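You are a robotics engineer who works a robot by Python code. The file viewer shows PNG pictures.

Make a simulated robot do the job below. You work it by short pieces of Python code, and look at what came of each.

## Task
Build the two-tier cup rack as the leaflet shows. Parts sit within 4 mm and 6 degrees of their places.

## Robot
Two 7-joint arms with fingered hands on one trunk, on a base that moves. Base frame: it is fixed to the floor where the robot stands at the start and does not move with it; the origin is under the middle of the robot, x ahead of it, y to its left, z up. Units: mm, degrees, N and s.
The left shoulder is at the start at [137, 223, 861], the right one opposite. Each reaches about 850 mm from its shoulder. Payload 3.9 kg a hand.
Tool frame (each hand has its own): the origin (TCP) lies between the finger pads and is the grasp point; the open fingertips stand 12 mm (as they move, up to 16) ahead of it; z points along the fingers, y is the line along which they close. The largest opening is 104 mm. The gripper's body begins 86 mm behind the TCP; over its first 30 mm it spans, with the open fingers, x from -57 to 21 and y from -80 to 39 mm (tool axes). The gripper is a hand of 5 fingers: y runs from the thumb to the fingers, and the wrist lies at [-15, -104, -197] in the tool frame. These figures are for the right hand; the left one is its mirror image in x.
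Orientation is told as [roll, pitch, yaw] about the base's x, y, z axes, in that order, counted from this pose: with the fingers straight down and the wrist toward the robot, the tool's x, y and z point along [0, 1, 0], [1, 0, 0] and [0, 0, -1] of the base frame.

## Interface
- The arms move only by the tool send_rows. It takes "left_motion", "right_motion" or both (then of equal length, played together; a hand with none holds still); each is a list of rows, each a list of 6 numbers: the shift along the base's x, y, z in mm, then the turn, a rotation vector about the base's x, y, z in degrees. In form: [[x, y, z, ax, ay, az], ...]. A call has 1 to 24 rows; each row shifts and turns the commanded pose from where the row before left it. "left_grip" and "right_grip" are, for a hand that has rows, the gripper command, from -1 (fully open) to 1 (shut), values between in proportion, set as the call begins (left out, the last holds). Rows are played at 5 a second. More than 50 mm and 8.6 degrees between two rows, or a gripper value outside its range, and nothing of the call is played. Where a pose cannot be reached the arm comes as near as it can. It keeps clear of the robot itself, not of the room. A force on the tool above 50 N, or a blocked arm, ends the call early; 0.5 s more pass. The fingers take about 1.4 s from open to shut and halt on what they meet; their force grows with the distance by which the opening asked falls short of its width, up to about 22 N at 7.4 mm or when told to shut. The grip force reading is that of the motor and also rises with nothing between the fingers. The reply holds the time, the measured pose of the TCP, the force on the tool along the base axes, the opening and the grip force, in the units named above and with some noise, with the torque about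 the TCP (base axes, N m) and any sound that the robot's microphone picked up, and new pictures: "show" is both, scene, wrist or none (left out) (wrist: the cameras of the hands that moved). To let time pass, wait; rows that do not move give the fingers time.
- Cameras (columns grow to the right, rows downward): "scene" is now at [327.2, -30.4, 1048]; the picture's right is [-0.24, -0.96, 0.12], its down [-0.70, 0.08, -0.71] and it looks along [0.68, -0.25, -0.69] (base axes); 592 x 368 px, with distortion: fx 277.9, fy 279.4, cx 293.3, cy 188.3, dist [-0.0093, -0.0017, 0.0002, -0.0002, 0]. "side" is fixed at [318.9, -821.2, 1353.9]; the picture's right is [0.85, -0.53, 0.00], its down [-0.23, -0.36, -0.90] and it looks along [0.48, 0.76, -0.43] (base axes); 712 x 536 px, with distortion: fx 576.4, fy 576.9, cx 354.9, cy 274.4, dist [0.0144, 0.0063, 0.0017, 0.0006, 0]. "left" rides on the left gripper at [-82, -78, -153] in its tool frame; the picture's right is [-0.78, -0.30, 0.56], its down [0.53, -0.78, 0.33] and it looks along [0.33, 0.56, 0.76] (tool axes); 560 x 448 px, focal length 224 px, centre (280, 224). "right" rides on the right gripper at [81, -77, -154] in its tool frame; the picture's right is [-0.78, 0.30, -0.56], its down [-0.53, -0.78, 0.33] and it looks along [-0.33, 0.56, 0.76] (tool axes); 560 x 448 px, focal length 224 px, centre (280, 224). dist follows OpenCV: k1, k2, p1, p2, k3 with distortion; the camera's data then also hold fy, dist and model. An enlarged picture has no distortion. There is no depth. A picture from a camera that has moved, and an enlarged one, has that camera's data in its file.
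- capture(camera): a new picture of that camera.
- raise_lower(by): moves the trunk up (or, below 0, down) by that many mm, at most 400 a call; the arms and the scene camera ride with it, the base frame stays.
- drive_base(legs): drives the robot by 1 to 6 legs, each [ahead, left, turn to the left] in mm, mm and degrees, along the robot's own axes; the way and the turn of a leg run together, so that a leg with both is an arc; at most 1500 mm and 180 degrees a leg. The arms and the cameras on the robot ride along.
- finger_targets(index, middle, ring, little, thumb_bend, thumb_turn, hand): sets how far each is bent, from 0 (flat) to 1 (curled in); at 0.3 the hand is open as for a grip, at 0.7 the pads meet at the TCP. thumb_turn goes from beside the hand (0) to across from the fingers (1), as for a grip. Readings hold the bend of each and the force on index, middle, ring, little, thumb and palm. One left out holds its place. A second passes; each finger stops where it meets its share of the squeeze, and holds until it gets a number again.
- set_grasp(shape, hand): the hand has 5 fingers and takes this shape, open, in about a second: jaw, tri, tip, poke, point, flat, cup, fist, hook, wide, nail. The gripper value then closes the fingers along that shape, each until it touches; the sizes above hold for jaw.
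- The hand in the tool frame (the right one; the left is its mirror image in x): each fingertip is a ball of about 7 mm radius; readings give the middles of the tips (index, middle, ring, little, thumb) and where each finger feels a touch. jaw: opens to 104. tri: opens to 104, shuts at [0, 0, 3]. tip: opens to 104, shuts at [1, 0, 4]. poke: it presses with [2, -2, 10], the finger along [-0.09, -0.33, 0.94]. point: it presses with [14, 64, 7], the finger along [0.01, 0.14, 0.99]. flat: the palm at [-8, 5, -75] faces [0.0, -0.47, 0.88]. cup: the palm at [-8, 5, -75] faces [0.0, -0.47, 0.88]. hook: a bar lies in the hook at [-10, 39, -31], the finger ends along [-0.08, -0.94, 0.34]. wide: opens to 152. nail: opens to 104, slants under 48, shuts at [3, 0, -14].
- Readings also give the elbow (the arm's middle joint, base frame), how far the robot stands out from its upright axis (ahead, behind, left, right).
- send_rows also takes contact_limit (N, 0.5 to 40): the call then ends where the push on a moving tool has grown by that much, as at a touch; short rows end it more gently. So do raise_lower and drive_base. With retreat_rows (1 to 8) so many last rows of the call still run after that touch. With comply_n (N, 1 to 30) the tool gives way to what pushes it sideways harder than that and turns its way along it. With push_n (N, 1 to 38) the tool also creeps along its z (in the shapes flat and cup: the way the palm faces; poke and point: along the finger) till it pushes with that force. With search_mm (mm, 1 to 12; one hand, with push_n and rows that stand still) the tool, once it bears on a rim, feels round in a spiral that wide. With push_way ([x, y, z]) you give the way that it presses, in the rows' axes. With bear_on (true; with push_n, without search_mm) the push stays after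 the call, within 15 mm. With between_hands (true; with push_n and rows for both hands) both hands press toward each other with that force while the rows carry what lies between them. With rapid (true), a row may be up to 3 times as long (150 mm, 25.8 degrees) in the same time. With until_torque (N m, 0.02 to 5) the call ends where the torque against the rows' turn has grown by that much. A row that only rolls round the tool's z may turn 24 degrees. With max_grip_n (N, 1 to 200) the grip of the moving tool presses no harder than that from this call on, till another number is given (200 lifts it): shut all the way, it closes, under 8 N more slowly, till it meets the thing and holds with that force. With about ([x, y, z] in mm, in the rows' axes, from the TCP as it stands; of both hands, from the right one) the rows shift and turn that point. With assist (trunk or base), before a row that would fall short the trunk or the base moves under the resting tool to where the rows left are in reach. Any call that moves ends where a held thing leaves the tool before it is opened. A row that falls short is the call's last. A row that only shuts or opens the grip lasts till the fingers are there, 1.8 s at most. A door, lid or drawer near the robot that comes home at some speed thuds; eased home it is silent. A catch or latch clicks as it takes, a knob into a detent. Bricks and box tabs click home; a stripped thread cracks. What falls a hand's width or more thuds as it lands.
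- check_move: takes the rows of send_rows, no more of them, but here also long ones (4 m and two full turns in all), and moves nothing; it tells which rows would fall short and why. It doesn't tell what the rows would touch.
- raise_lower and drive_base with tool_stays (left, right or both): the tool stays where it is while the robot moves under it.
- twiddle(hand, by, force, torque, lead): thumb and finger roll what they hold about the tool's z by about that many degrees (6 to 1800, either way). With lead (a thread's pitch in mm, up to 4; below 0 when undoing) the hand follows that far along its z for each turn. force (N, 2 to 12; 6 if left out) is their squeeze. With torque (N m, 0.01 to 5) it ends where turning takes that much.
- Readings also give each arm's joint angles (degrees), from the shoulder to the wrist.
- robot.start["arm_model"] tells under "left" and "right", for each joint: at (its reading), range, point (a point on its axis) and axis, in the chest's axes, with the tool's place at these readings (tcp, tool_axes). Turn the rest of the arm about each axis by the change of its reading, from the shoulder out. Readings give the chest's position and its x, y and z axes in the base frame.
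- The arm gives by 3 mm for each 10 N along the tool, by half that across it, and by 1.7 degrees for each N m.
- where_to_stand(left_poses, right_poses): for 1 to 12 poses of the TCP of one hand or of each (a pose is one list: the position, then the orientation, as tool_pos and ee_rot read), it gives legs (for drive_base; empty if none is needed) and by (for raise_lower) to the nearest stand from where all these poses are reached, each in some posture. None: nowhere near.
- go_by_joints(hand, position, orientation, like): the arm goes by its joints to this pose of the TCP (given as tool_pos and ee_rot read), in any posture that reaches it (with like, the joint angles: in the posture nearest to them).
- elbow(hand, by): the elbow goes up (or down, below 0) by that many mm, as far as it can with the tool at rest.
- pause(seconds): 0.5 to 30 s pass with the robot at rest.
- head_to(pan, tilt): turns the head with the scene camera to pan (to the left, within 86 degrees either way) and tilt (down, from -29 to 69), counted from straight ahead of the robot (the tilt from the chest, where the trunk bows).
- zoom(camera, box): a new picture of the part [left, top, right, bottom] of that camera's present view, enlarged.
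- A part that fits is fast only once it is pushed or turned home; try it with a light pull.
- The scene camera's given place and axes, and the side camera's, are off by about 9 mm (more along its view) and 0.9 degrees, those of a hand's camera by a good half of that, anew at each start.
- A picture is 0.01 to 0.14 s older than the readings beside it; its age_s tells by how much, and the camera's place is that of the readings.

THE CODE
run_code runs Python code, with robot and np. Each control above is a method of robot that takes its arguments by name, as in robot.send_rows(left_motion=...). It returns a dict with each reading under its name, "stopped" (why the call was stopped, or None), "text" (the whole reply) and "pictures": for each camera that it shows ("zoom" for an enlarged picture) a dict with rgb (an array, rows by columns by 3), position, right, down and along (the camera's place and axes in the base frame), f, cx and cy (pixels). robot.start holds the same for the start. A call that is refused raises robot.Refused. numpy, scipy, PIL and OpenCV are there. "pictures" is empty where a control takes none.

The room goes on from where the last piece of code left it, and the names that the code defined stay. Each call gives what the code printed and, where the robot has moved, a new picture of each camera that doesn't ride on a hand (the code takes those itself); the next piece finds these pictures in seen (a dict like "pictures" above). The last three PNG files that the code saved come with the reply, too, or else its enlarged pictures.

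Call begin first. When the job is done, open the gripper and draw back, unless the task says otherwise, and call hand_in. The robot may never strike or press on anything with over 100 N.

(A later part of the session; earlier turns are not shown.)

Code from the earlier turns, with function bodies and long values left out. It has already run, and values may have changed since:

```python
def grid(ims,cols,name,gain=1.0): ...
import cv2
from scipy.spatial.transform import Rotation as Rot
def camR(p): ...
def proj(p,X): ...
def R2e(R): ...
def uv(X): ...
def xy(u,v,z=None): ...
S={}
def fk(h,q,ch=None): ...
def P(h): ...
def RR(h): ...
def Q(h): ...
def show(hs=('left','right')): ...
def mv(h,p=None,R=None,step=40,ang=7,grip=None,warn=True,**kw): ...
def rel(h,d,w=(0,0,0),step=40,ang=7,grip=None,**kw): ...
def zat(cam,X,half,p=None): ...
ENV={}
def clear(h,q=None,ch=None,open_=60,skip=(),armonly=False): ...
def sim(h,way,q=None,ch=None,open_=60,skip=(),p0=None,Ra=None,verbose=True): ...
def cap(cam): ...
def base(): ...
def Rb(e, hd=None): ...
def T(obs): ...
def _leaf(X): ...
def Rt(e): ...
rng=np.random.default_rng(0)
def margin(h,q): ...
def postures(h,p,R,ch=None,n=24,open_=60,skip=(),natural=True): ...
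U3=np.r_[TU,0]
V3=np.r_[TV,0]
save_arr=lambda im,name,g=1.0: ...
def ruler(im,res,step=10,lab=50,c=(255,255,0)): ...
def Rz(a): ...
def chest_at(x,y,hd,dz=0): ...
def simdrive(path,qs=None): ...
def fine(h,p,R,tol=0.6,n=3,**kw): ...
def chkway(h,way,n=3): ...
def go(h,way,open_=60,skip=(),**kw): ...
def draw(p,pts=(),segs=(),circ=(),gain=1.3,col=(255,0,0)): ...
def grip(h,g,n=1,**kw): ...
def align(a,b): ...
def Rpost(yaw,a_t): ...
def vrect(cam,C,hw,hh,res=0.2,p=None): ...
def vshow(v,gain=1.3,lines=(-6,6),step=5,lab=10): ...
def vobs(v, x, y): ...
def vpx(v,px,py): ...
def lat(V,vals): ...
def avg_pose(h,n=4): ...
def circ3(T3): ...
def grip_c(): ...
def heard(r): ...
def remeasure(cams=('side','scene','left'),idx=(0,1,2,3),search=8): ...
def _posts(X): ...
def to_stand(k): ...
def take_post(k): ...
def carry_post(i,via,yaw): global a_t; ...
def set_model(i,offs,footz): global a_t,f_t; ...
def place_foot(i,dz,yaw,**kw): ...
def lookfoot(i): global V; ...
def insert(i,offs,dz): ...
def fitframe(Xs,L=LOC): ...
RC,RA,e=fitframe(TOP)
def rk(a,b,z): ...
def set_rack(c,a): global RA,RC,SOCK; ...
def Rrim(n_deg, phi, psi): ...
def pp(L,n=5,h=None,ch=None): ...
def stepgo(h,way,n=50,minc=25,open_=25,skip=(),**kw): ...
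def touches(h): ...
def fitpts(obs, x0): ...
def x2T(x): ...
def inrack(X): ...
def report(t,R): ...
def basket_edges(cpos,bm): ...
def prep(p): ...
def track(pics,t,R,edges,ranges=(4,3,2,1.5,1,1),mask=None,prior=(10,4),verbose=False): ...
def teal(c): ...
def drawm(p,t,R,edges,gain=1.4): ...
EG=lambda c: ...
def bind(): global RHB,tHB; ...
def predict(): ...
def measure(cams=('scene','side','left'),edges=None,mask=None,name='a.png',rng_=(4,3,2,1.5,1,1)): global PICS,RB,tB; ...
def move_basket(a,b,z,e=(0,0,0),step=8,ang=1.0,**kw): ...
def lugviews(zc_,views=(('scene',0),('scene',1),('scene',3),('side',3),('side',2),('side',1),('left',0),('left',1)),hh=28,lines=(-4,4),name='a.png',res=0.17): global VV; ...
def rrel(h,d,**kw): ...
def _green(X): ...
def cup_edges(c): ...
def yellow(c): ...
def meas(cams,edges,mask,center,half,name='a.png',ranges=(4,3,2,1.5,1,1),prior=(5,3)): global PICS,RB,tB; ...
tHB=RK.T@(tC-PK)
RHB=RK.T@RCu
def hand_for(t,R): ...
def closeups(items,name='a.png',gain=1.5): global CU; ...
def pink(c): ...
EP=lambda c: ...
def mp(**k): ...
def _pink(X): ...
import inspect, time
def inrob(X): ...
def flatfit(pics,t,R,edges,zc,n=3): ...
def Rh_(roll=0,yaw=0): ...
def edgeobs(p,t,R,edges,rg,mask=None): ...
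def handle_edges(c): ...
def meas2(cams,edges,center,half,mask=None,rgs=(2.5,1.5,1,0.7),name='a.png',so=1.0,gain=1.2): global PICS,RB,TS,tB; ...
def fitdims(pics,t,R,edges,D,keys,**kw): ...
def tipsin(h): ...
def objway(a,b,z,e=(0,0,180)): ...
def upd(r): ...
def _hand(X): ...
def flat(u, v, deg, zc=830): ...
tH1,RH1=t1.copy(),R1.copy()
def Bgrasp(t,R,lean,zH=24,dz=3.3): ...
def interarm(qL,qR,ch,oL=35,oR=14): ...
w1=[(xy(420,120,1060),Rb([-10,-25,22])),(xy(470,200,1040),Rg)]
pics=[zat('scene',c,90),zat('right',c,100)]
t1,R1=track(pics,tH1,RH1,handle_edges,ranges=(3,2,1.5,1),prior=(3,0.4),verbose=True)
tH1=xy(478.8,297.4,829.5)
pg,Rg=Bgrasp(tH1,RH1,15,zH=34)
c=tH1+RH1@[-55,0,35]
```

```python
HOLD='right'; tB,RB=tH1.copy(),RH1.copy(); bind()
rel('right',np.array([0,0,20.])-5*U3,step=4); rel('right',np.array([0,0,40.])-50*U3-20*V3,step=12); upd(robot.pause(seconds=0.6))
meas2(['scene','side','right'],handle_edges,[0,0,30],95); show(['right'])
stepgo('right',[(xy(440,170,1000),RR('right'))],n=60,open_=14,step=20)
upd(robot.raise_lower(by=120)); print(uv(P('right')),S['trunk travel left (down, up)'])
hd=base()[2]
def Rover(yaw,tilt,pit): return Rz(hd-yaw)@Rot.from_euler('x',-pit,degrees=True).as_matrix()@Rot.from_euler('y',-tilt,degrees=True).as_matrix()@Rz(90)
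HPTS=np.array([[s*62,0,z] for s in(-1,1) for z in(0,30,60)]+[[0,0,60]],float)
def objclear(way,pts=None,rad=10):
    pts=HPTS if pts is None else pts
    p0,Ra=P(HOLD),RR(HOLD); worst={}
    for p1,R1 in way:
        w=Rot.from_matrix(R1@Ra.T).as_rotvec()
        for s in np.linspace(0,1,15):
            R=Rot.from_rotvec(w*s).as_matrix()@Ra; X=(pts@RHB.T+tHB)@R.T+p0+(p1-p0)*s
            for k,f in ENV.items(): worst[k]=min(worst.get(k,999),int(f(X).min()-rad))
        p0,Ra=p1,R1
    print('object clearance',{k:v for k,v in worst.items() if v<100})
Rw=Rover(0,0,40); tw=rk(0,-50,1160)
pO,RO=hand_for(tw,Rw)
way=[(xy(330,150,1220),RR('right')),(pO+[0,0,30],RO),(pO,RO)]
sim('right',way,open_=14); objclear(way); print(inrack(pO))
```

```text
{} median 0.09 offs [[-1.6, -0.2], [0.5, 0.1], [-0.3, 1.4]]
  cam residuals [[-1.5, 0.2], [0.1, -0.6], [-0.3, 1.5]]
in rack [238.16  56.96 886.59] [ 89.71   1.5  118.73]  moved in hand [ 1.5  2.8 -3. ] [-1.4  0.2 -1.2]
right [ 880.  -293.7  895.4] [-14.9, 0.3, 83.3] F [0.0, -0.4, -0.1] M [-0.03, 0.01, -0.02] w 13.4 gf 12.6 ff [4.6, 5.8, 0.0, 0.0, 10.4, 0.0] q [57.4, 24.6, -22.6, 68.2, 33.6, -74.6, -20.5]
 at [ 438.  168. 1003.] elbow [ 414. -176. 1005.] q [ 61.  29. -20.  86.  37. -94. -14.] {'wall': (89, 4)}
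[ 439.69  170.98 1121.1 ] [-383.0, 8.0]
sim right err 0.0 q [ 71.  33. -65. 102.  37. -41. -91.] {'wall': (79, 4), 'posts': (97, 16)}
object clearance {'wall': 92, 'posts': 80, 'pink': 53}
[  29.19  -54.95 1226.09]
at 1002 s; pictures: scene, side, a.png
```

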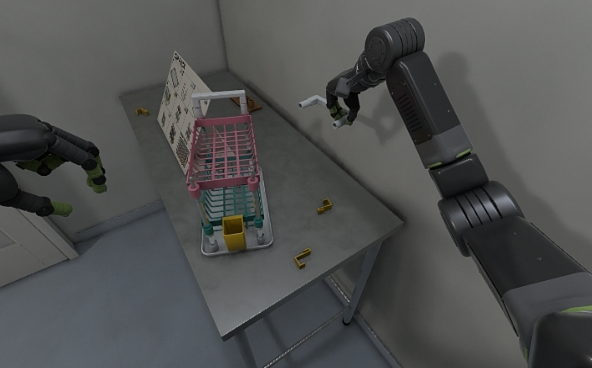

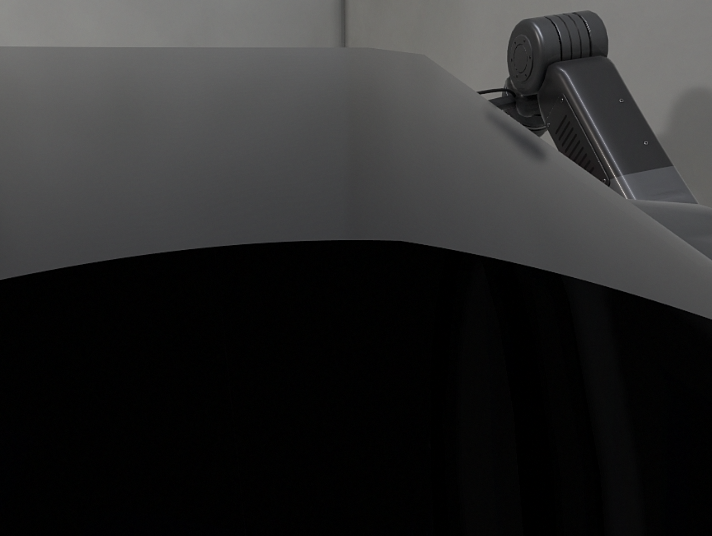

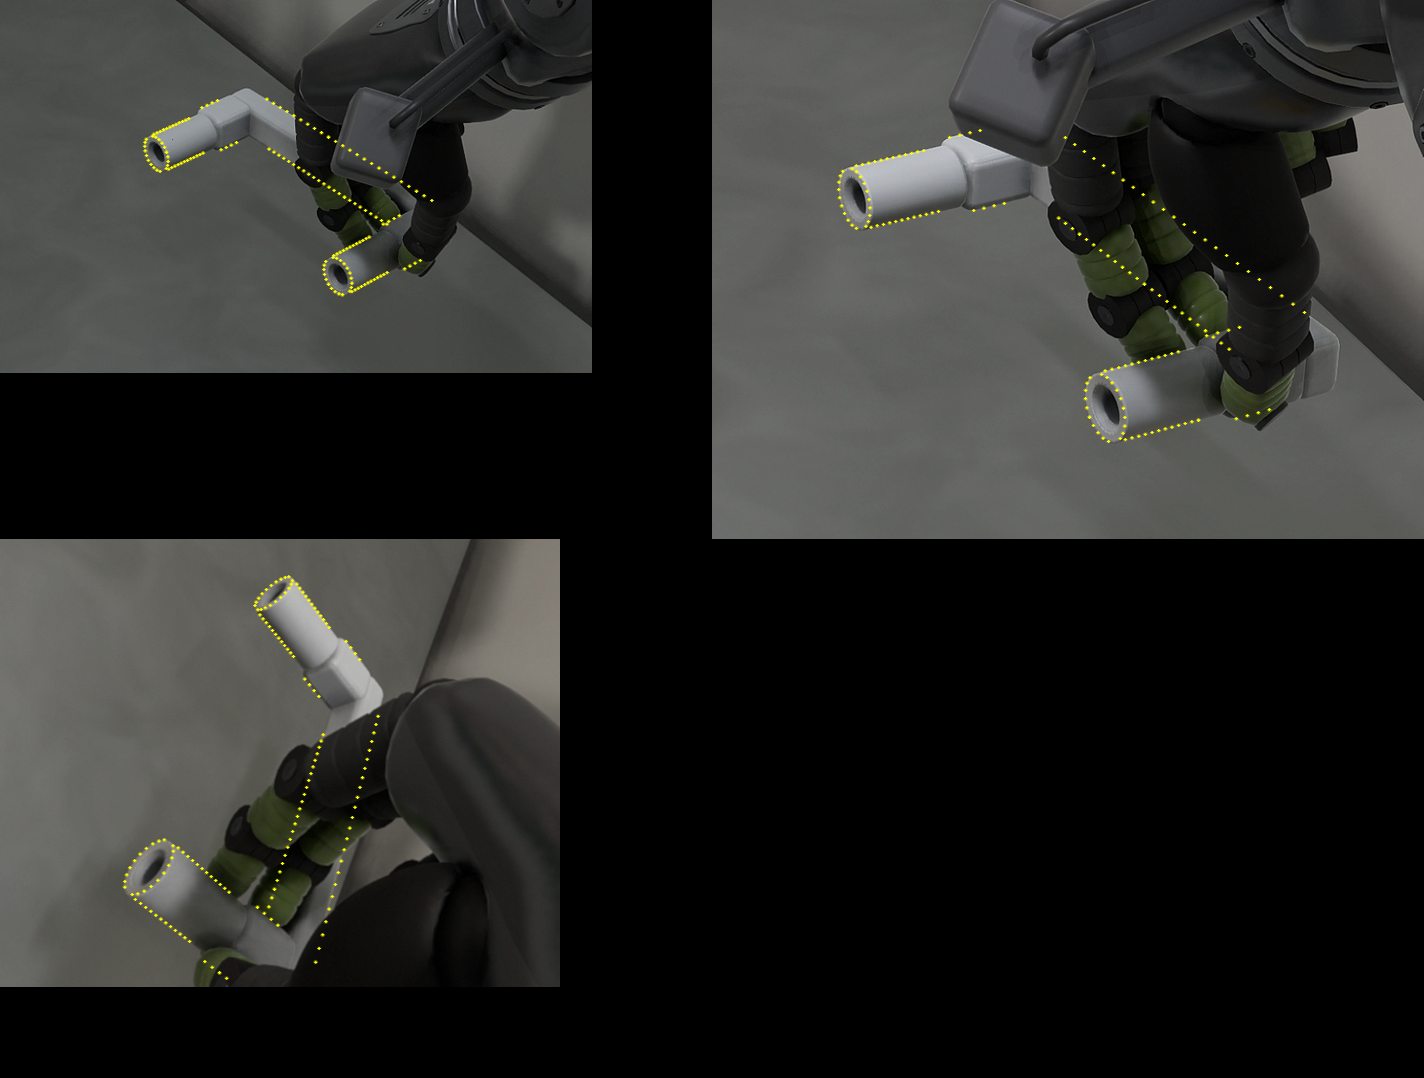

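```python
ok=stepgo('right',way,n=60,open_=14,step=20,ang=5,minc=30)
upd(robot.head_to(pan=-3,tilt=35))
meas2(['scene','left','right'],handle_edges,[0,0,35],100); show()
```

```text
at [ 330.  151. 1218.] elbow [ 377. -137. 1176.] q [  70.   20.  -26.   92.   36. -108.   -1.] {}
 at [ 187.  254. 1253.] elbow [ 422. -173. 1204.] q [ 75.  33. -65. 103.  40. -43. -92.] {'wall': (78, 4)}
 at [ 189.  256. 1226.] elbow [ 421. -179. 1186.] q [ 72.  33. -65. 102.  37. -42. -90.] {'wall': (79, 4)}
{} median 0.18 offs [[3.4, 1.2], [4.1, -2.2], [-1.2, -0.2]]
  cam residuals [[-0.1, -0.4], [1.2, 0.5], [-0.2, 0.2]]
in rack [   1.14  -47.87 1159.44] [   0.44   41.23 -174.05]  moved in hand [ 1.1 -0.6 -1.2] [-0.8 -1.   2.1]
left [ 328.5 -284.7 1218.9] [0.0, -15.2, 2.1] F [0.6, -0.1, 0.2] M [-0.03, 0.0, -0.02] w 30.3 gf 0.1 ff [0.0, 0.1, 0.0, 0.0, 0.1, 0.0] q [56.9, 57.0, -23.4, 125.4, 92.9, -78.6, 4.2]
right [ 623.8 -188.8 1226.7] [-103.3, 41.2, 148.7] F [0.6, -0.5, 0.0] M [-0.04, -0.03, -0.03] w 14.0 gf 12.1 ff [5.1, 6.0, 0.0, 0.0, 10.9, 0.1] q [71.8, 32.7, -65.3, 102.6, 36.5, -41.5, -90.3]
at 1017 s; pictures: scene, side, a.png
```

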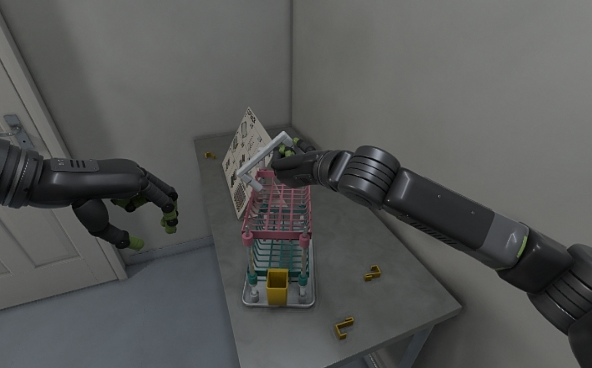

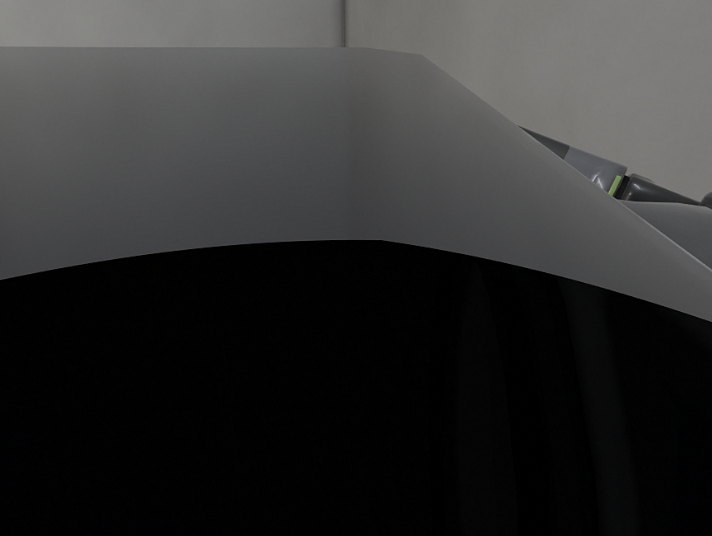

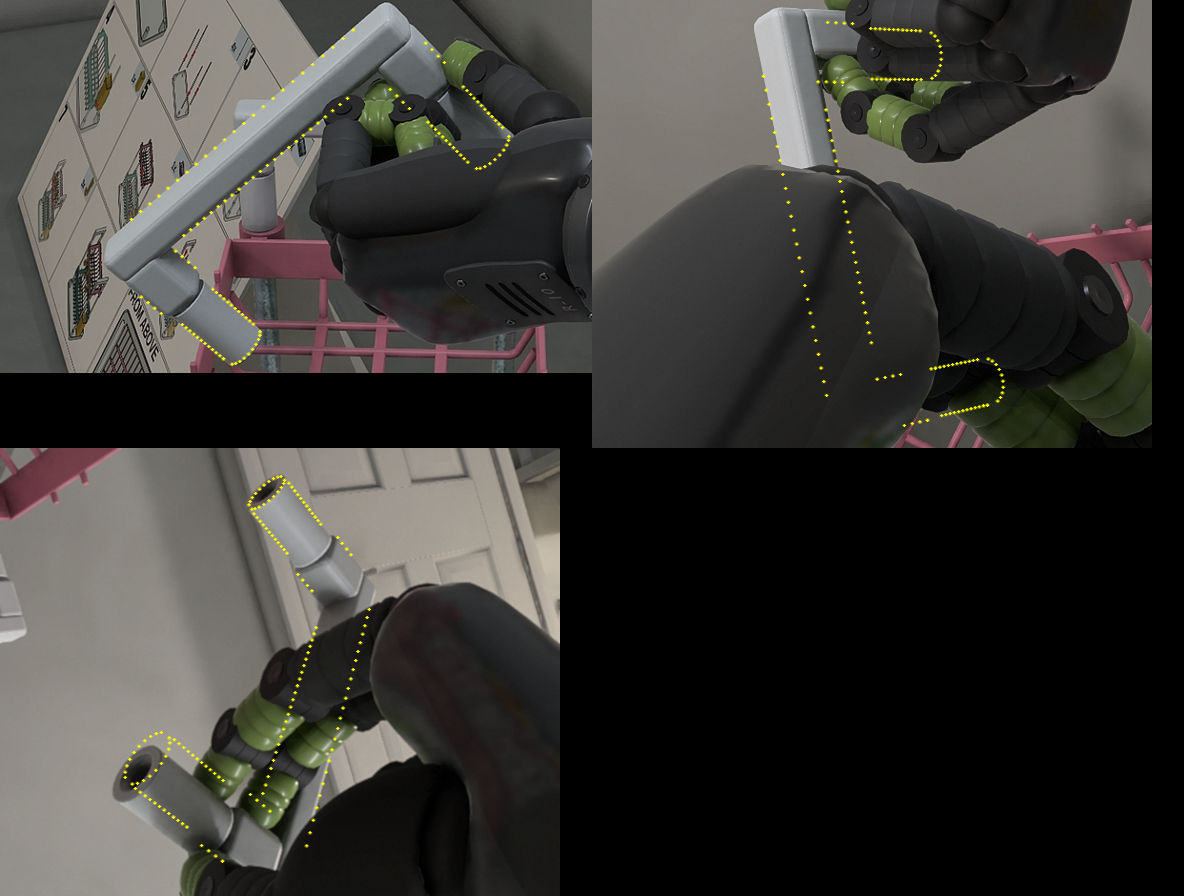

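```python
RLo=RB@np.diag([1,-1,-1.]); pLo=tB+RB@[6,0,62.3]
print(R2e(Rz(-hd)@RLo))
grip('left',0.33,n=2,max_grip_n=12)
wayL=[(pLo-130*RLo[:,2],RLo),(pLo-70*RLo[:,2],RLo)]
q,e,w=sim('left',wayL+[(pLo,RLo)],open_=35); print(interarm(q,Q('right'),None))
stepgo('left',wayL,n=60,open_=35,step=25)
def handmask(p):
    im=cv2.GaussianBlur(p['rgb'].astype(np.float32),(0,0),1.5); r,g,b=im[...,0],im[...,1],im[...,2]
    m=((g>b*1.35)&(g>r*1.08)&(g>25))|(im.max(2)<0.5*np.median(im.max(2)[im.max(2)>np.percentile(im.max(2),50)]))
    return cv2.dilate(m.astype(np.uint8),np.ones((7,7),np.uint8))>0
_eo=edgeobs
def edgeobs(p,t,R,edges,rg,mask=None):
    if mask!='nohand': return _eo(p,t,R,edges,rg,mask)
    q,n,sc,ok=_eo(p,t,R,edges,rg,None)
    if '_hm' not in p: p['_hm']=handmask(p)
    H,W=p['_hm'].shape; ok=ok&~p['_hm'][np.clip(q[:,1].round().astype(int),0,H-1),np.clip(q[:,0].round().astype(int),0,W-1)]
    return q,n,sc,ok
def fit3(pics,t,R,edges,rgs=(4,3,2,1.5,1,0.7),mask='nohand',so=0.8,prior=(5,3)):
    t0,R0=t.copy(),R.copy(); n=len(pics); offs=np.zeros((n,2)); E=[camR(p)[:,:2] for p in pics]
    for rg in rgs:
        obs=[edgeobs(p,t+E[j]@offs[j],R,edges,rg,mask) for j,p in enumerate(pics)]; PT=[edges(R.T@(p['position']-t))[0] for p in pics]
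        for it in range(5):
            A=[];b=[];W=[]
            for j,(p,(q,nn,sc,ok)) in enumerate(zip(pics,obs)):
                X=PT[j]@R.T+t+E[j]@offs[j]; q0=proj(p,X)
                Jx=np.stack([((proj(p,X+0.1*np.eye(3)[k])-q0)*nn).sum(1)/0.1/sc for k in range(3)],1)
                J=np.zeros((len(X),6+2*n)); J[:,:3]=Jx; J[:,3:6]=np.cross(X-t,Jx)*np.pi/180; J[:,6+2*j:8+2*j]=Jx@E[j]
                r=((q-q0)*nn).sum(1)/sc; w=1/np.hypot(0.7/sc,0.3)**2/(1+(r/(0.3*rg+0.1))**2)**2*0.15
                A.append(J[ok]);b.append(r[ok]);W.append(w[ok])
            A=np.concatenate(A);b=np.concatenate(b);W=np.concatenate(W)
            cur=np.r_[t-t0,np.degrees(Rot.from_matrix(R@R0.T).as_rotvec()),offs.ravel()]; Pm=np.diag([prior[0]**-2.]*3+[prior[1]**-2.]*3+[so**-2.]*(2*n))
            dx=np.linalg.solve(A.T@(A*W[:,None])+Pm,A.T@(W*b)-Pm@cur)
            t=t+dx[:3]; R=Rot.from_rotvec(np.radians(dx[3:6])).as_matrix()@R; offs=offs+dx[6:].reshape(n,2)
    print('  fit n',[int(o[3].sum()) for o in obs],'median',np.median(np.abs(b)).round(2),'offs',offs.round(1).tolist())
    return t,R,[t+E[j]@offs[j] for j in range(n)]
def meas2(cams,edges,center,half,mask='nohand',name='a.png',gain=1.2,**kw):
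    global tB,RB,PICS,TS
    t,R=predict(); PICS=[zat(c,t+R@np.array(center,float),half) for c in cams]
    tB,RB,TS=fit3(PICS,t,R,edges,mask=mask,**kw)
    print('in rack',inrack(tB),Rot.from_matrix(Rz(-RA)@RB).as_euler('xyz',degrees=True),' moved in hand',(tB-t).round(1),np.degrees(Rot.from_matrix(RB@R.T).as_rotvec()).round(1)); bind()
    if name: grid([drawm(p,t_,RB,edges,gain) for p,t_ in zip(PICS,TS)],min(len(PICS),2),name)
meas2(['scene','left','right'],handle_edges,[0,0,35],100)
```

```text
[-41.23   0.33   1.68]
sim left err 0.0 q [ 72.  22. -43.  78.  61. -70.  56.] {'posts': (116, 27), 'pink': (118, 25)}
(42, (np.int64(28), np.int64(26)))
 at [  38.  313. 1300.] elbow [-282.   81. 1245.] q [ 82.  28. -36.  72.  70. -80.  47.] {}
 at [  77.  298. 1255.] elbow [-274.   78. 1215.] q [ 76.  26. -38.  76.  66. -76.  51.] {}
  fit n [74, 66, 66] median 0.12 offs [[-1.2, 0.5], [0.6, 0.3], [-1.0, 0.6]]
in rack [   2.78  -48.75 1161.27] [   2.03   40.15 -173.81]  moved in hand [ 0.1 -1.4  1.9] [-0.5  1.6 -0.8]
at 1026 s; pictures: scene, side, a.png
```

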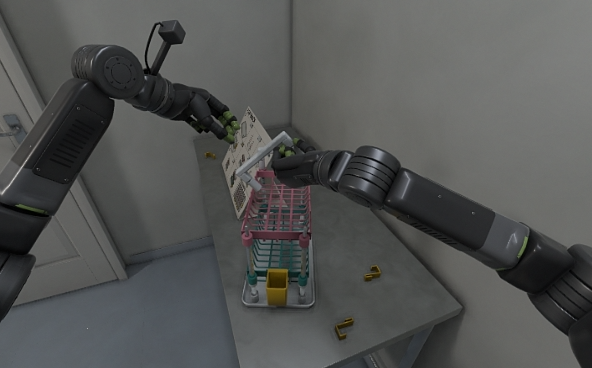

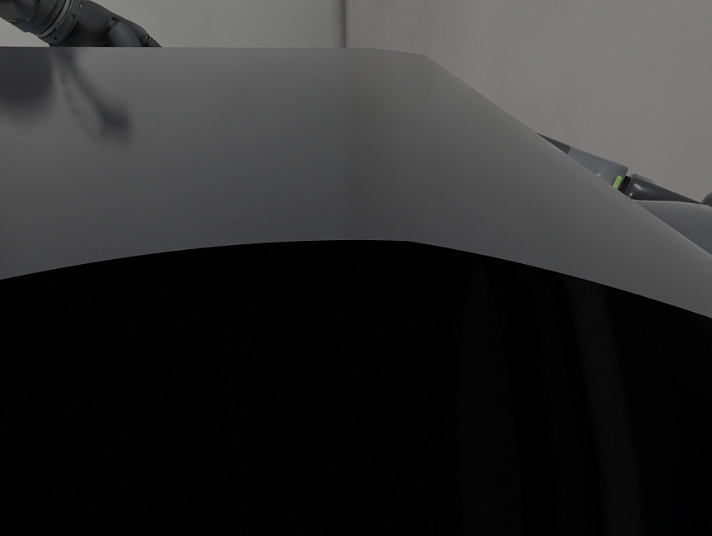

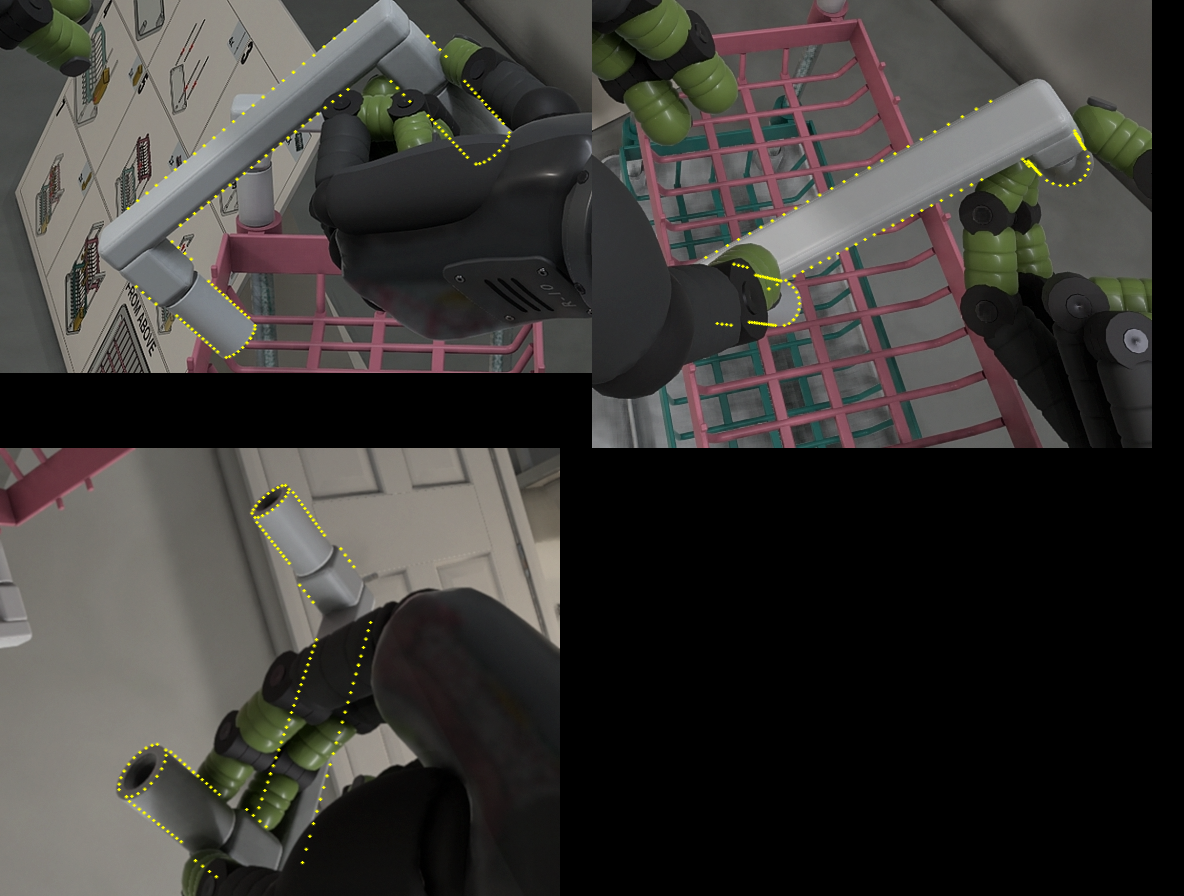

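```python
RLo=RB@np.diag([1,-1,-1.]); pLo=tB+RB@[3,0,62.3]
mv('left',pLo-25*RLo[:,2],RLo,step=8,contact_limit=3); fine('left',pLo-25*RLo[:,2],RLo)
meas2(['scene','left','right'],handle_edges,[0,0,35],100,name=None,rgs=(3,2,1.5,1,0.7))
RLo=RB@np.diag([1,-1,-1.]); pLo=tB+RB@[3,0,62.3]
r=mv('left',pLo,RLo,step=3,contact_limit=2); fine('left',pLo,RLo); show()
meas2(['scene','left','right'],handle_edges,[0,0,40],95,rgs=(2,1.5,1,0.7)); print(tipsin('left'))
```

```text
fit n [76, 33, 60] median 0.12 offs [[-0.7, 0.5], [0.2, 0.3], [-0.8, 0.7]]
in rack [   2.83  -48.42 1161.42] [   0.35   40.99 -174.64]  moved in hand [0.4 1.4 0.6] [ 0.7 -1.4  0.3]
left [ 569.3 -145.  1206.4] [-40.8, 0.2, 58.2] F [0.4, 0.2, -0.4] M [-0.01, -0.02, 0.04] w 35.7 gf 0.0 ff [0.0, 0.0, 0.0, 0.0, 0.1, 0.1] q [72.5, 22.2, -42.9, 77.9, 61.1, -70.5, 55.1]
right [ 624.4 -190.3 1226.1] [-103.3, 41.2, 148.7] F [-1.3, 0.4, -0.6] M [-0.02, -0.02, 0.01] w 13.9 gf 11.4 ff [4.6, 6.7, 0.0, 0.1, 11.1, 0.0] q [71.7, 32.7, -65.2, 102.8, 36.4, -41.7, -90.1]
  fit n [65, 39, 66] median 0.1 offs [[-0.6, 0.7], [0.2, -0.0], [-0.6, 0.6]]
in rack [   1.72  -48.18 1161.64] [   1.23   40.04 -173.2 ]  moved in hand [-0.8  0.9  0.2] [-0.1  1.2  0.9]
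[[ -5.  -26.7  58. ]
 [ 11.5 -25.4  58.5]
 [  3.8  23.   58.9]]
at 1039 s; pictures: scene, side, a.png
```

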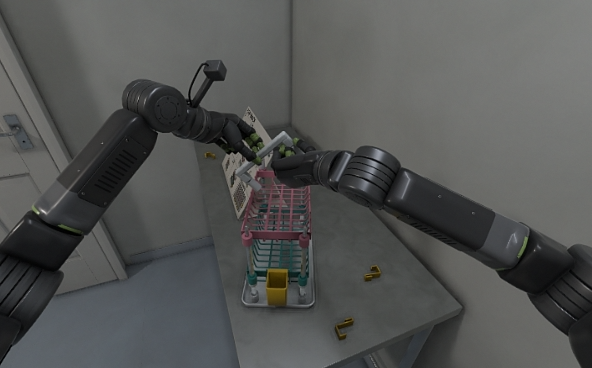

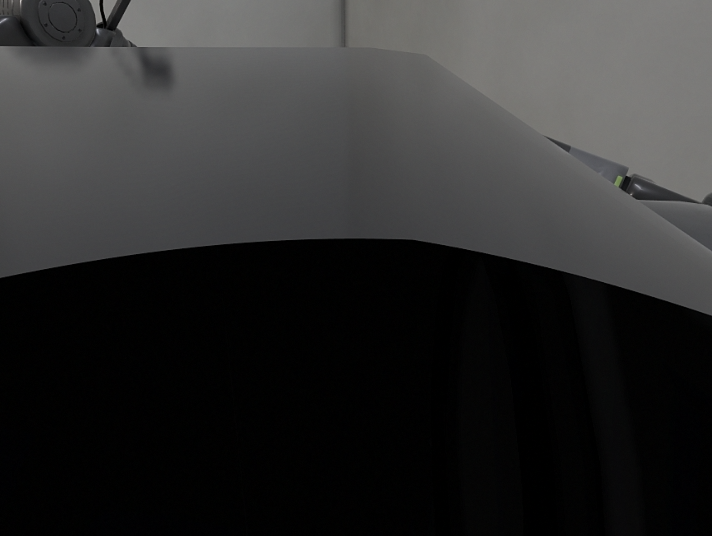

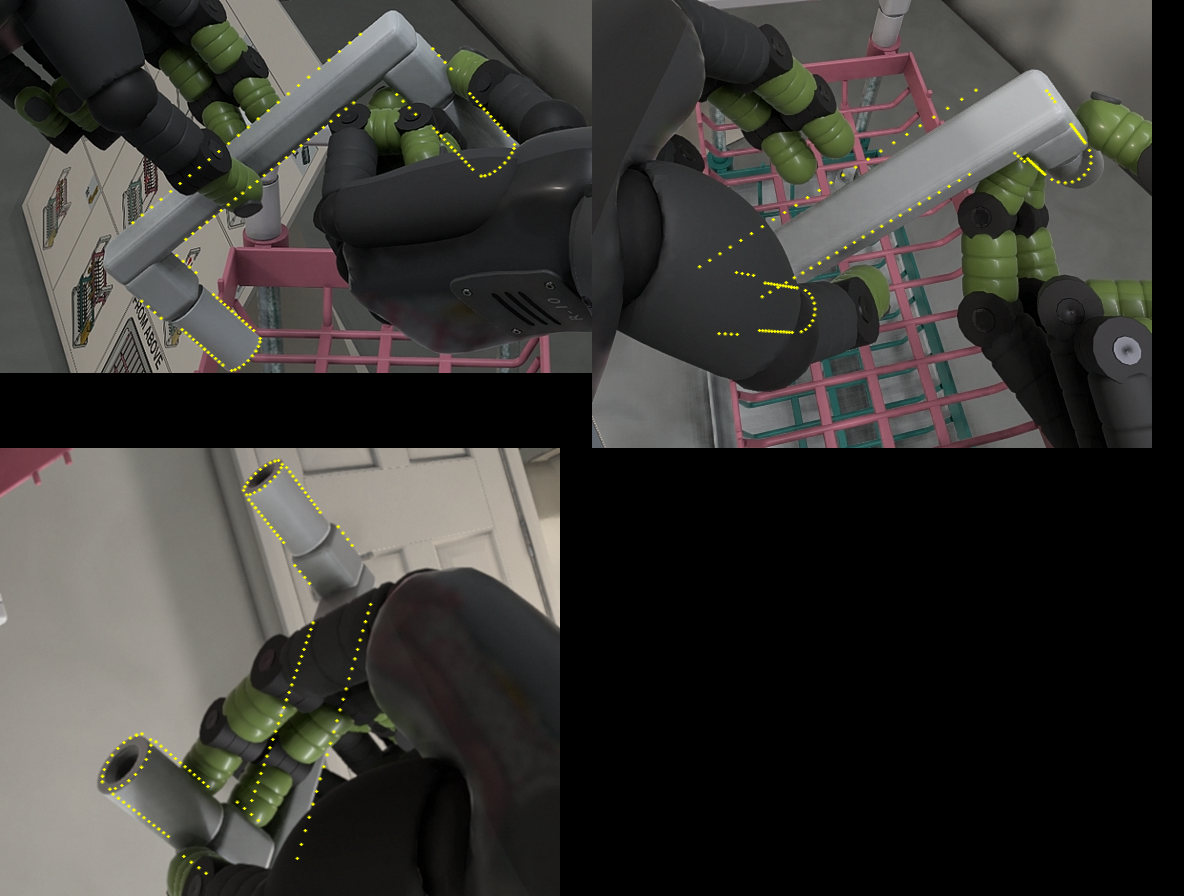

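```python
import io,contextlib
def score(pics,ts,R,edges,mask=None):
    s=0
    for p,t in zip(pics,ts):
        q,n,sc,ok=edgeobs(p,t,R,edges,1.5,mask); X=edges(R.T@(p['position']-t))[0]@R.T+t
        r=((q-proj(p,X))*n).sum(1)/sc; s+=(ok*np.exp(-(r/0.4)**2)).sum()
    return s
def multifit(pics,t,R,edges,n=12,sd=(2.0,1.5),mask=None,**kw):
    out=[]
    for k in range(n):
        t0=t+(rng.normal(size=3)*sd[0] if k else 0); R0=Rot.from_rotvec(np.radians(rng.normal(size=3)*sd[1]*(k>0))).as_matrix()@R
        with contextlib.redirect_stdout(io.StringIO()): t1,R1,ts=fit3(pics,t0,R0,edges,mask=mask,**kw)
        out.append((score(pics,ts,R1,edges,mask)-sum(((x-t1)**2).sum() for x in ts),t1,R1,ts))
    out.sort(key=lambda o:-o[0]); print('  scores',[int(o[0]) for o in out],'offs',[((x-out[0][1])@camR(p)[:,:2]).round(1).tolist() for p,x in zip(pics,out[0][3])])
    return out[0][1:]
def meas2(cams,edges,center,half,mask=None,name='a.png',gain=1.2,**kw):
    global tB,RB,PICS,TS
    t,R=predict(); PICS=[zat(c,t+R@np.array(center,float),half) for c in cams]
    tB,RB,TS=multifit(PICS,t,R,edges,mask=mask,**kw)
    print('in rack',inrack(tB),Rot.from_matrix(Rz(-RA)@RB).as_euler('xyz',degrees=True),' moved in hand',(tB-t).round(1),np.degrees(Rot.from_matrix(RB@R.T).as_rotvec()).round(1)); bind()
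    if name: grid([drawm(p,t_,RB,edges,gain) for p,t_ in zip(PICS,TS)],min(len(PICS),2),name)
t0=time.time(); meas2(['scene','left','right'],handle_edges,[0,0,40],95,n=20); print(tipsin('left'),time.time()-t0)
```

```text
scores [176, 174, 174, 174, 174, 174, 173, 167, 166, 162, 156, 156, 156, 155, 120, 119, 115, 114, 109, 83] offs [[-0.5, 0.1], [0.3, -0.3], [-0.1, -0.2]]
in rack [   3.54  -47.94 1162.8 ] [   1.43   39.87 -172.71]  moved in hand [ 1.6 -0.9  1.2] [-0.   0.2  0.4]
[[ -2.9 -26.8  58.2]
 [ 13.7 -25.6  58.7]
 [  6.3  22.8  59.2]] 7.663672685623169
at 1039 s; pictures: a.png
```

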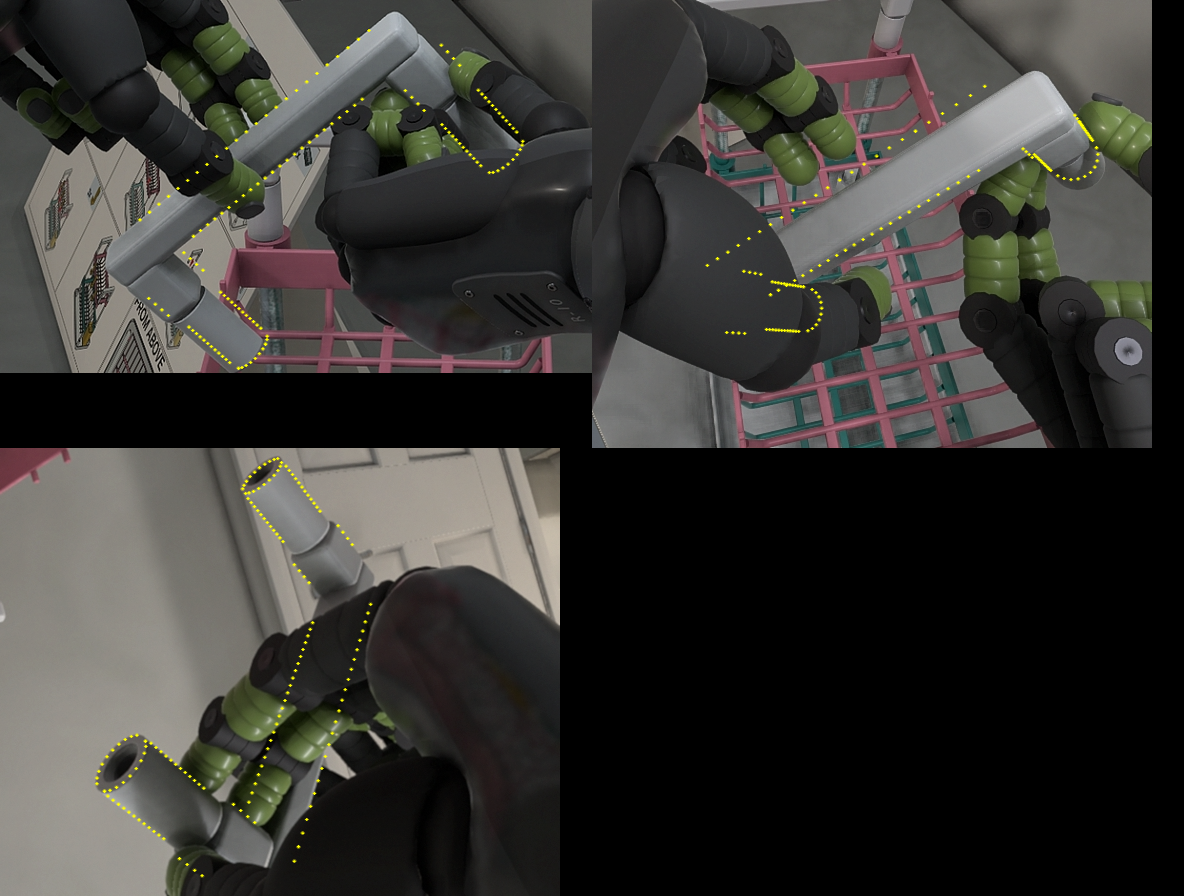

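```python
t_,R_,ts_=multifit(PICS,tB,RB,handle_edges,n=16,so=2.5,sd=(2.5,1.5))
print(inrack(t_),Rot.from_matrix(Rz(-RA)@R_).as_euler('xyz',degrees=True))
t2_,R2_,ts2_=multifit(PICS[:2],t_,R_,handle_edges,n=16,so=1.5,sd=(2.5,1.0),prior=(5,1.0))
print(inrack(t2_),Rot.from_matrix(Rz(-RA)@R2_).as_euler('xyz',degrees=True))
grid([drawm(p,x,R_,handle_edges,1.2) for p,x in zip(PICS,ts_)]+[drawm(p,x,R2_,handle_edges,1.2) for p,x in zip(PICS,ts2_)],3,'a.png')
for tt,RR_ in((t_,R_),(t2_,R2_)): print(((np.array(S['left_fingertips'])@RR('left').T+P('left')-tt)@RR_).round(1)[[0,1,4]])
```

```text
scores [188, 185, 178, 174, 167, 164, 152, 151, 145, 143, 141, 134, 134, 118, 113, 86] offs [[-2.4, 0.6], [1.4, 0.7], [-1.6, 0.7]]
[   3.52  -50.15 1162.35] [   1.68   39.83 -173.07]
  scores [113, 112, 110, 110, 107, 99, 97, 95, 94, 88, 87, 82, 79, 67, 59, 50] offs [[-1.1, 0.5], [1.1, -0.5]]
[   2.54  -51.73 1163.25] [   1.19   39.95 -173.37]
[[ -3.2 -28.5  58.7]
 [ 13.3 -27.2  59.1]
 [  5.8  21.2  59.3]]
[[ -3.5 -30.3  57.1]
 [ 13.  -29.   57.6]
 [  5.2  19.4  58. ]]
at 1039 s; pictures: a.png
```

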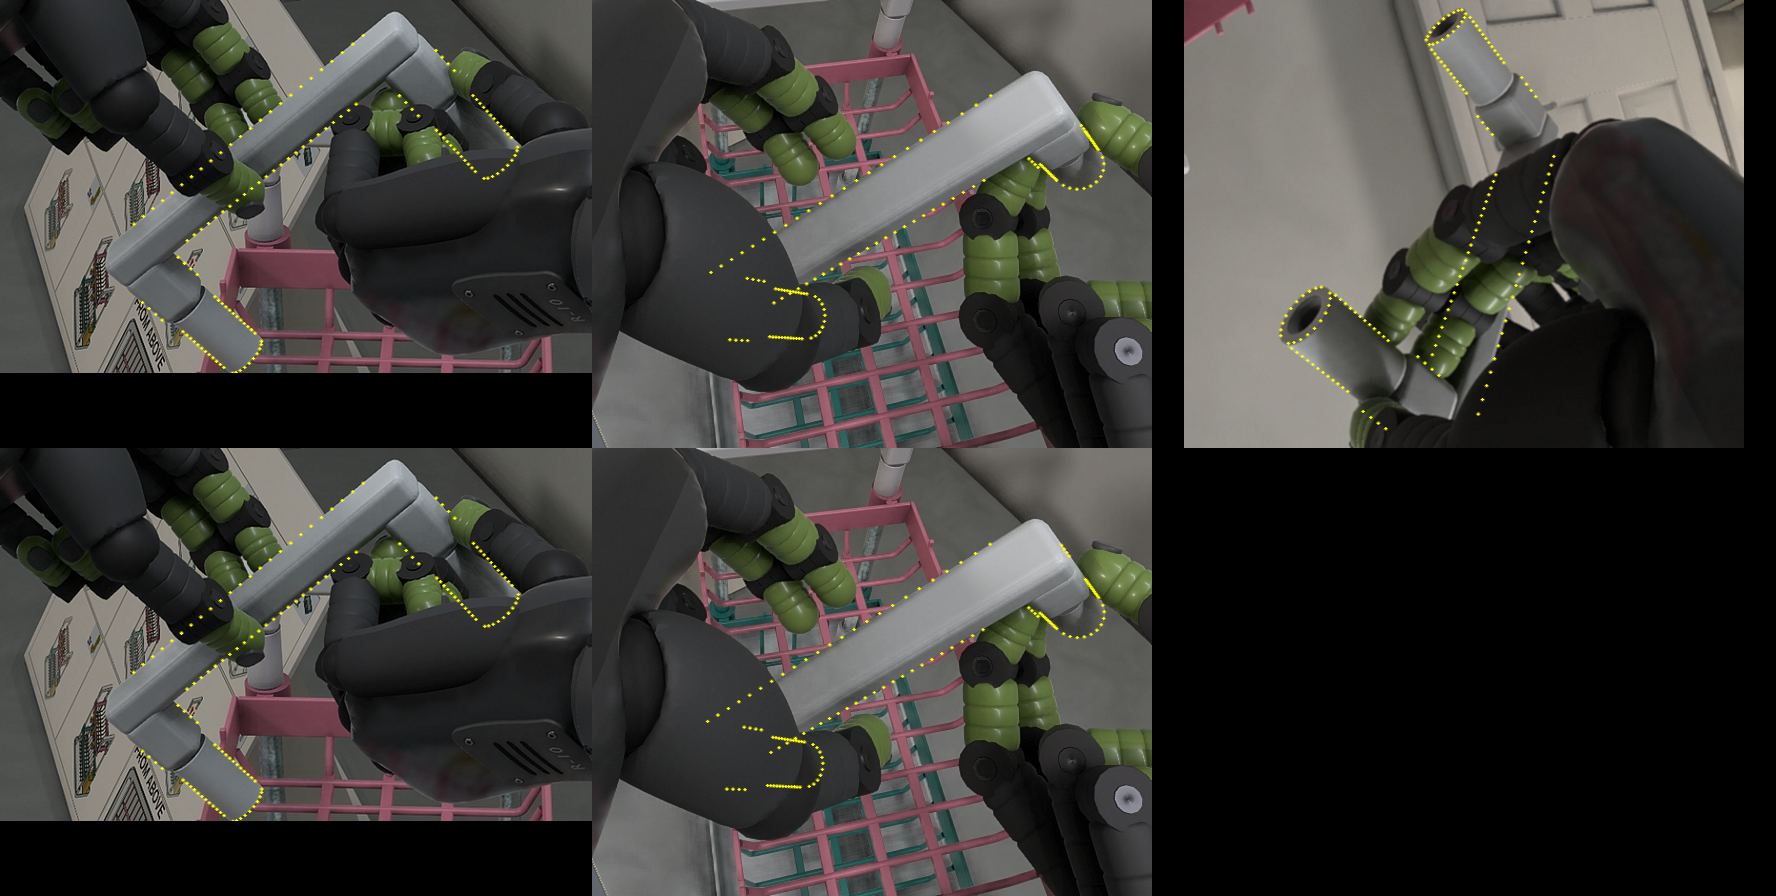

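```python
tB,RB=(t_+t2_)/2,R2_.copy(); bind()
rel('left',3.8*RB[:,1]-2*RB[:,0]); upd(robot.pause(seconds=0.6)); print(tipsin('left'))
grip('left',0.55,n=3,max_grip_n=7); grip('left',1,n=1,max_grip_n=7); show()
grip('left',1,n=4,max_grip_n=14); show(); print(tipsin('left'))
closeups([(c,tB+RB@[0,0,55],45) for c in ('scene','left')],gain=1.2)
```

```text
[[ -4.2 -24.5  58.6]
 [ 12.4 -23.2  59.1]
 [  4.6  25.2  59.5]]
left [ 568.2 -148.3 1206.7] [-40.8, 0.2, 58.2] F [0.5, -0.2, -0.1] M [0.03, -0.01, 0.0] w 14.7 gf 7.3 ff [3.4, 2.7, 0.0, 0.0, 5.5, 0.0] q [72.1, 22.5, -42.8, 79.1, 60.9, -70.8, 55.9]
right [ 624.2 -190.5 1226.1] [-103.5, 41.2, 148.8] F [0.5, -1.5, -0.4] M [0.0, -0.04, 0.01] w 13.4 gf 11.5 ff [4.7, 6.1, 0.1, 0.0, 10.6, 0.0] q [71.7, 32.8, -65.2, 102.9, 36.5, -41.6, -90.2]
left [ 568.2 -148.4 1206.6] [-40.8, 0.1, 58.2] F [0.3, 0.7, -0.2] M [0.0, 0.0, 0.02] w 12.6 gf 14.4 ff [7.9, 6.2, 0.1, 0.1, 13.7, 0.1] q [72.1, 22.5, -42.9, 79.1, 60.9, -70.8, 55.9]
right [ 624.2 -190.5 1226. ] [-103.2, 41.1, 148.8] F [-1.0, -1.0, -1.0] M [-0.05, 0.05, 0.04] w 12.7 gf 12.0 ff [4.7, 6.5, 0.0, 0.0, 10.7, 0.0] q [71.7, 32.8, -65.2, 102.9, 36.5, -41.6, -90.2]
[[ -5.  -13.6  57.1]
 [ 13.2 -14.9  57.5]
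 [  4.2  13.9  58.5]]
at 1044 s; pictures: scene, side, a.png
```

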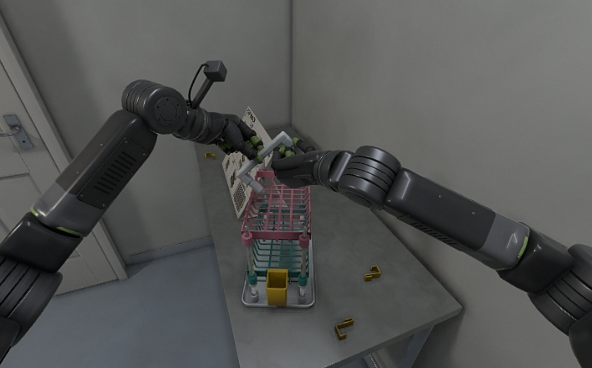

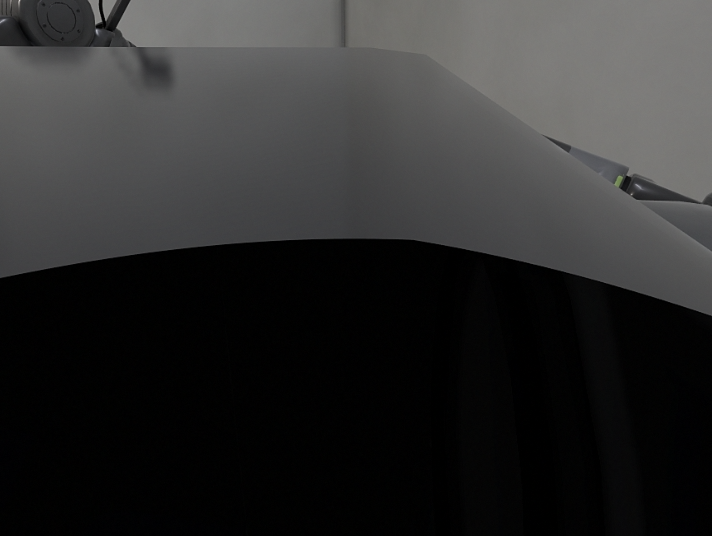

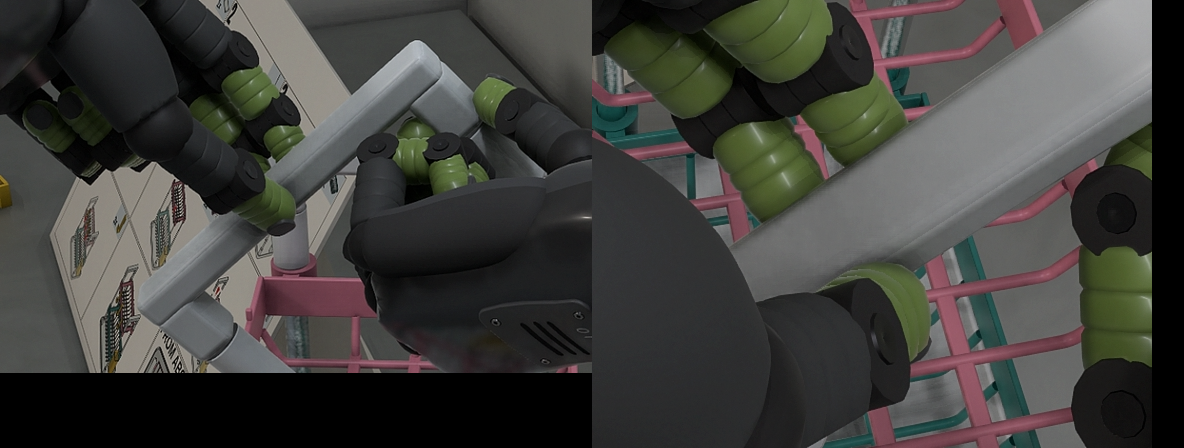

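```python
HOLD='left'; bind()
grip('right',0.45,n=5)
pr=P('right')-70*RR('right')[:,2]; sim('right',[(pr,RR('right'))],open_=30)
r=mv('right',pr,step=6,contact_limit=3); show()
# park the right hand where its camera looks at the right end from the back right
RRv=Rb([60,0,50]); 
for pv in (rk(190,-230,1130),):
    way=[(rk(130,-170,1240),Rb([-30,-40,30])),(pv,Rb([20,-40,35]))]
    q,e,w=sim('right',way,open_=30); p_,R_=fk('right',q)[:2]; print('cam',inrack(p_+R_@[81,-77,-154]))
meas2(['scene','left','right'],handle_edges,[0,0,35],100,so=2.0); print(tipsin('left'))
```

```text
sim right err 0.0 q [ 66.  39. -63. 119.  29. -48. -83.] {'wall': (59, 4), 'posts': (87, 19)}
left [ 568.3 -148.5 1206.5] [-40.7, 0.2, 58.2] F [-0.2, 1.1, 0.6] M [0.01, 0.03, 0.01] w 12.5 gf 13.9 ff [7.2, 7.0, 0.0, 0.0, 14.3, 0.0] q [72.1, 22.4, -42.9, 79.0, 60.9, -70.8, 55.8]
right [ 597.6 -253.6 1214.7] [-103.4, 41.1, 148.8] F [0.4, 0.3, 0.0] M [0.0, 0.01, -0.03] w 26.9 gf 0.0 ff [0.0, 0.1, 0.0, 0.0, 0.1, 0.0] q [66.0, 38.5, -63.2, 118.9, 29.0, -48.7, -82.6]
sim right err 0.0 q [ 18.  13.  19. 122.  74. -84. -18.] {'wall': (63, 4), 'posts': (93, 19)}
cam [ 278.59 -376.77 1212.58]
  scores [217, 215, 214, 213, 213, 213, 160, 158, 153, 142, 120, 112] offs [[-2.5, 0.8], [0.9, -0.3], [-1.4, 0.5]]
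in rack [   5.82  -52.42 1161.71] [   2.19   41.79 -173.54]  moved in hand [ 1.4 -2.7 -0.9] [-1.5 -1.4 -0.8]
[[ -5.6 -14.1  59.5]
 [ 12.6 -15.4  60.6]
 [  3.5  13.4  60.8]]
at 1050 s; pictures: scene, side, a.png
```

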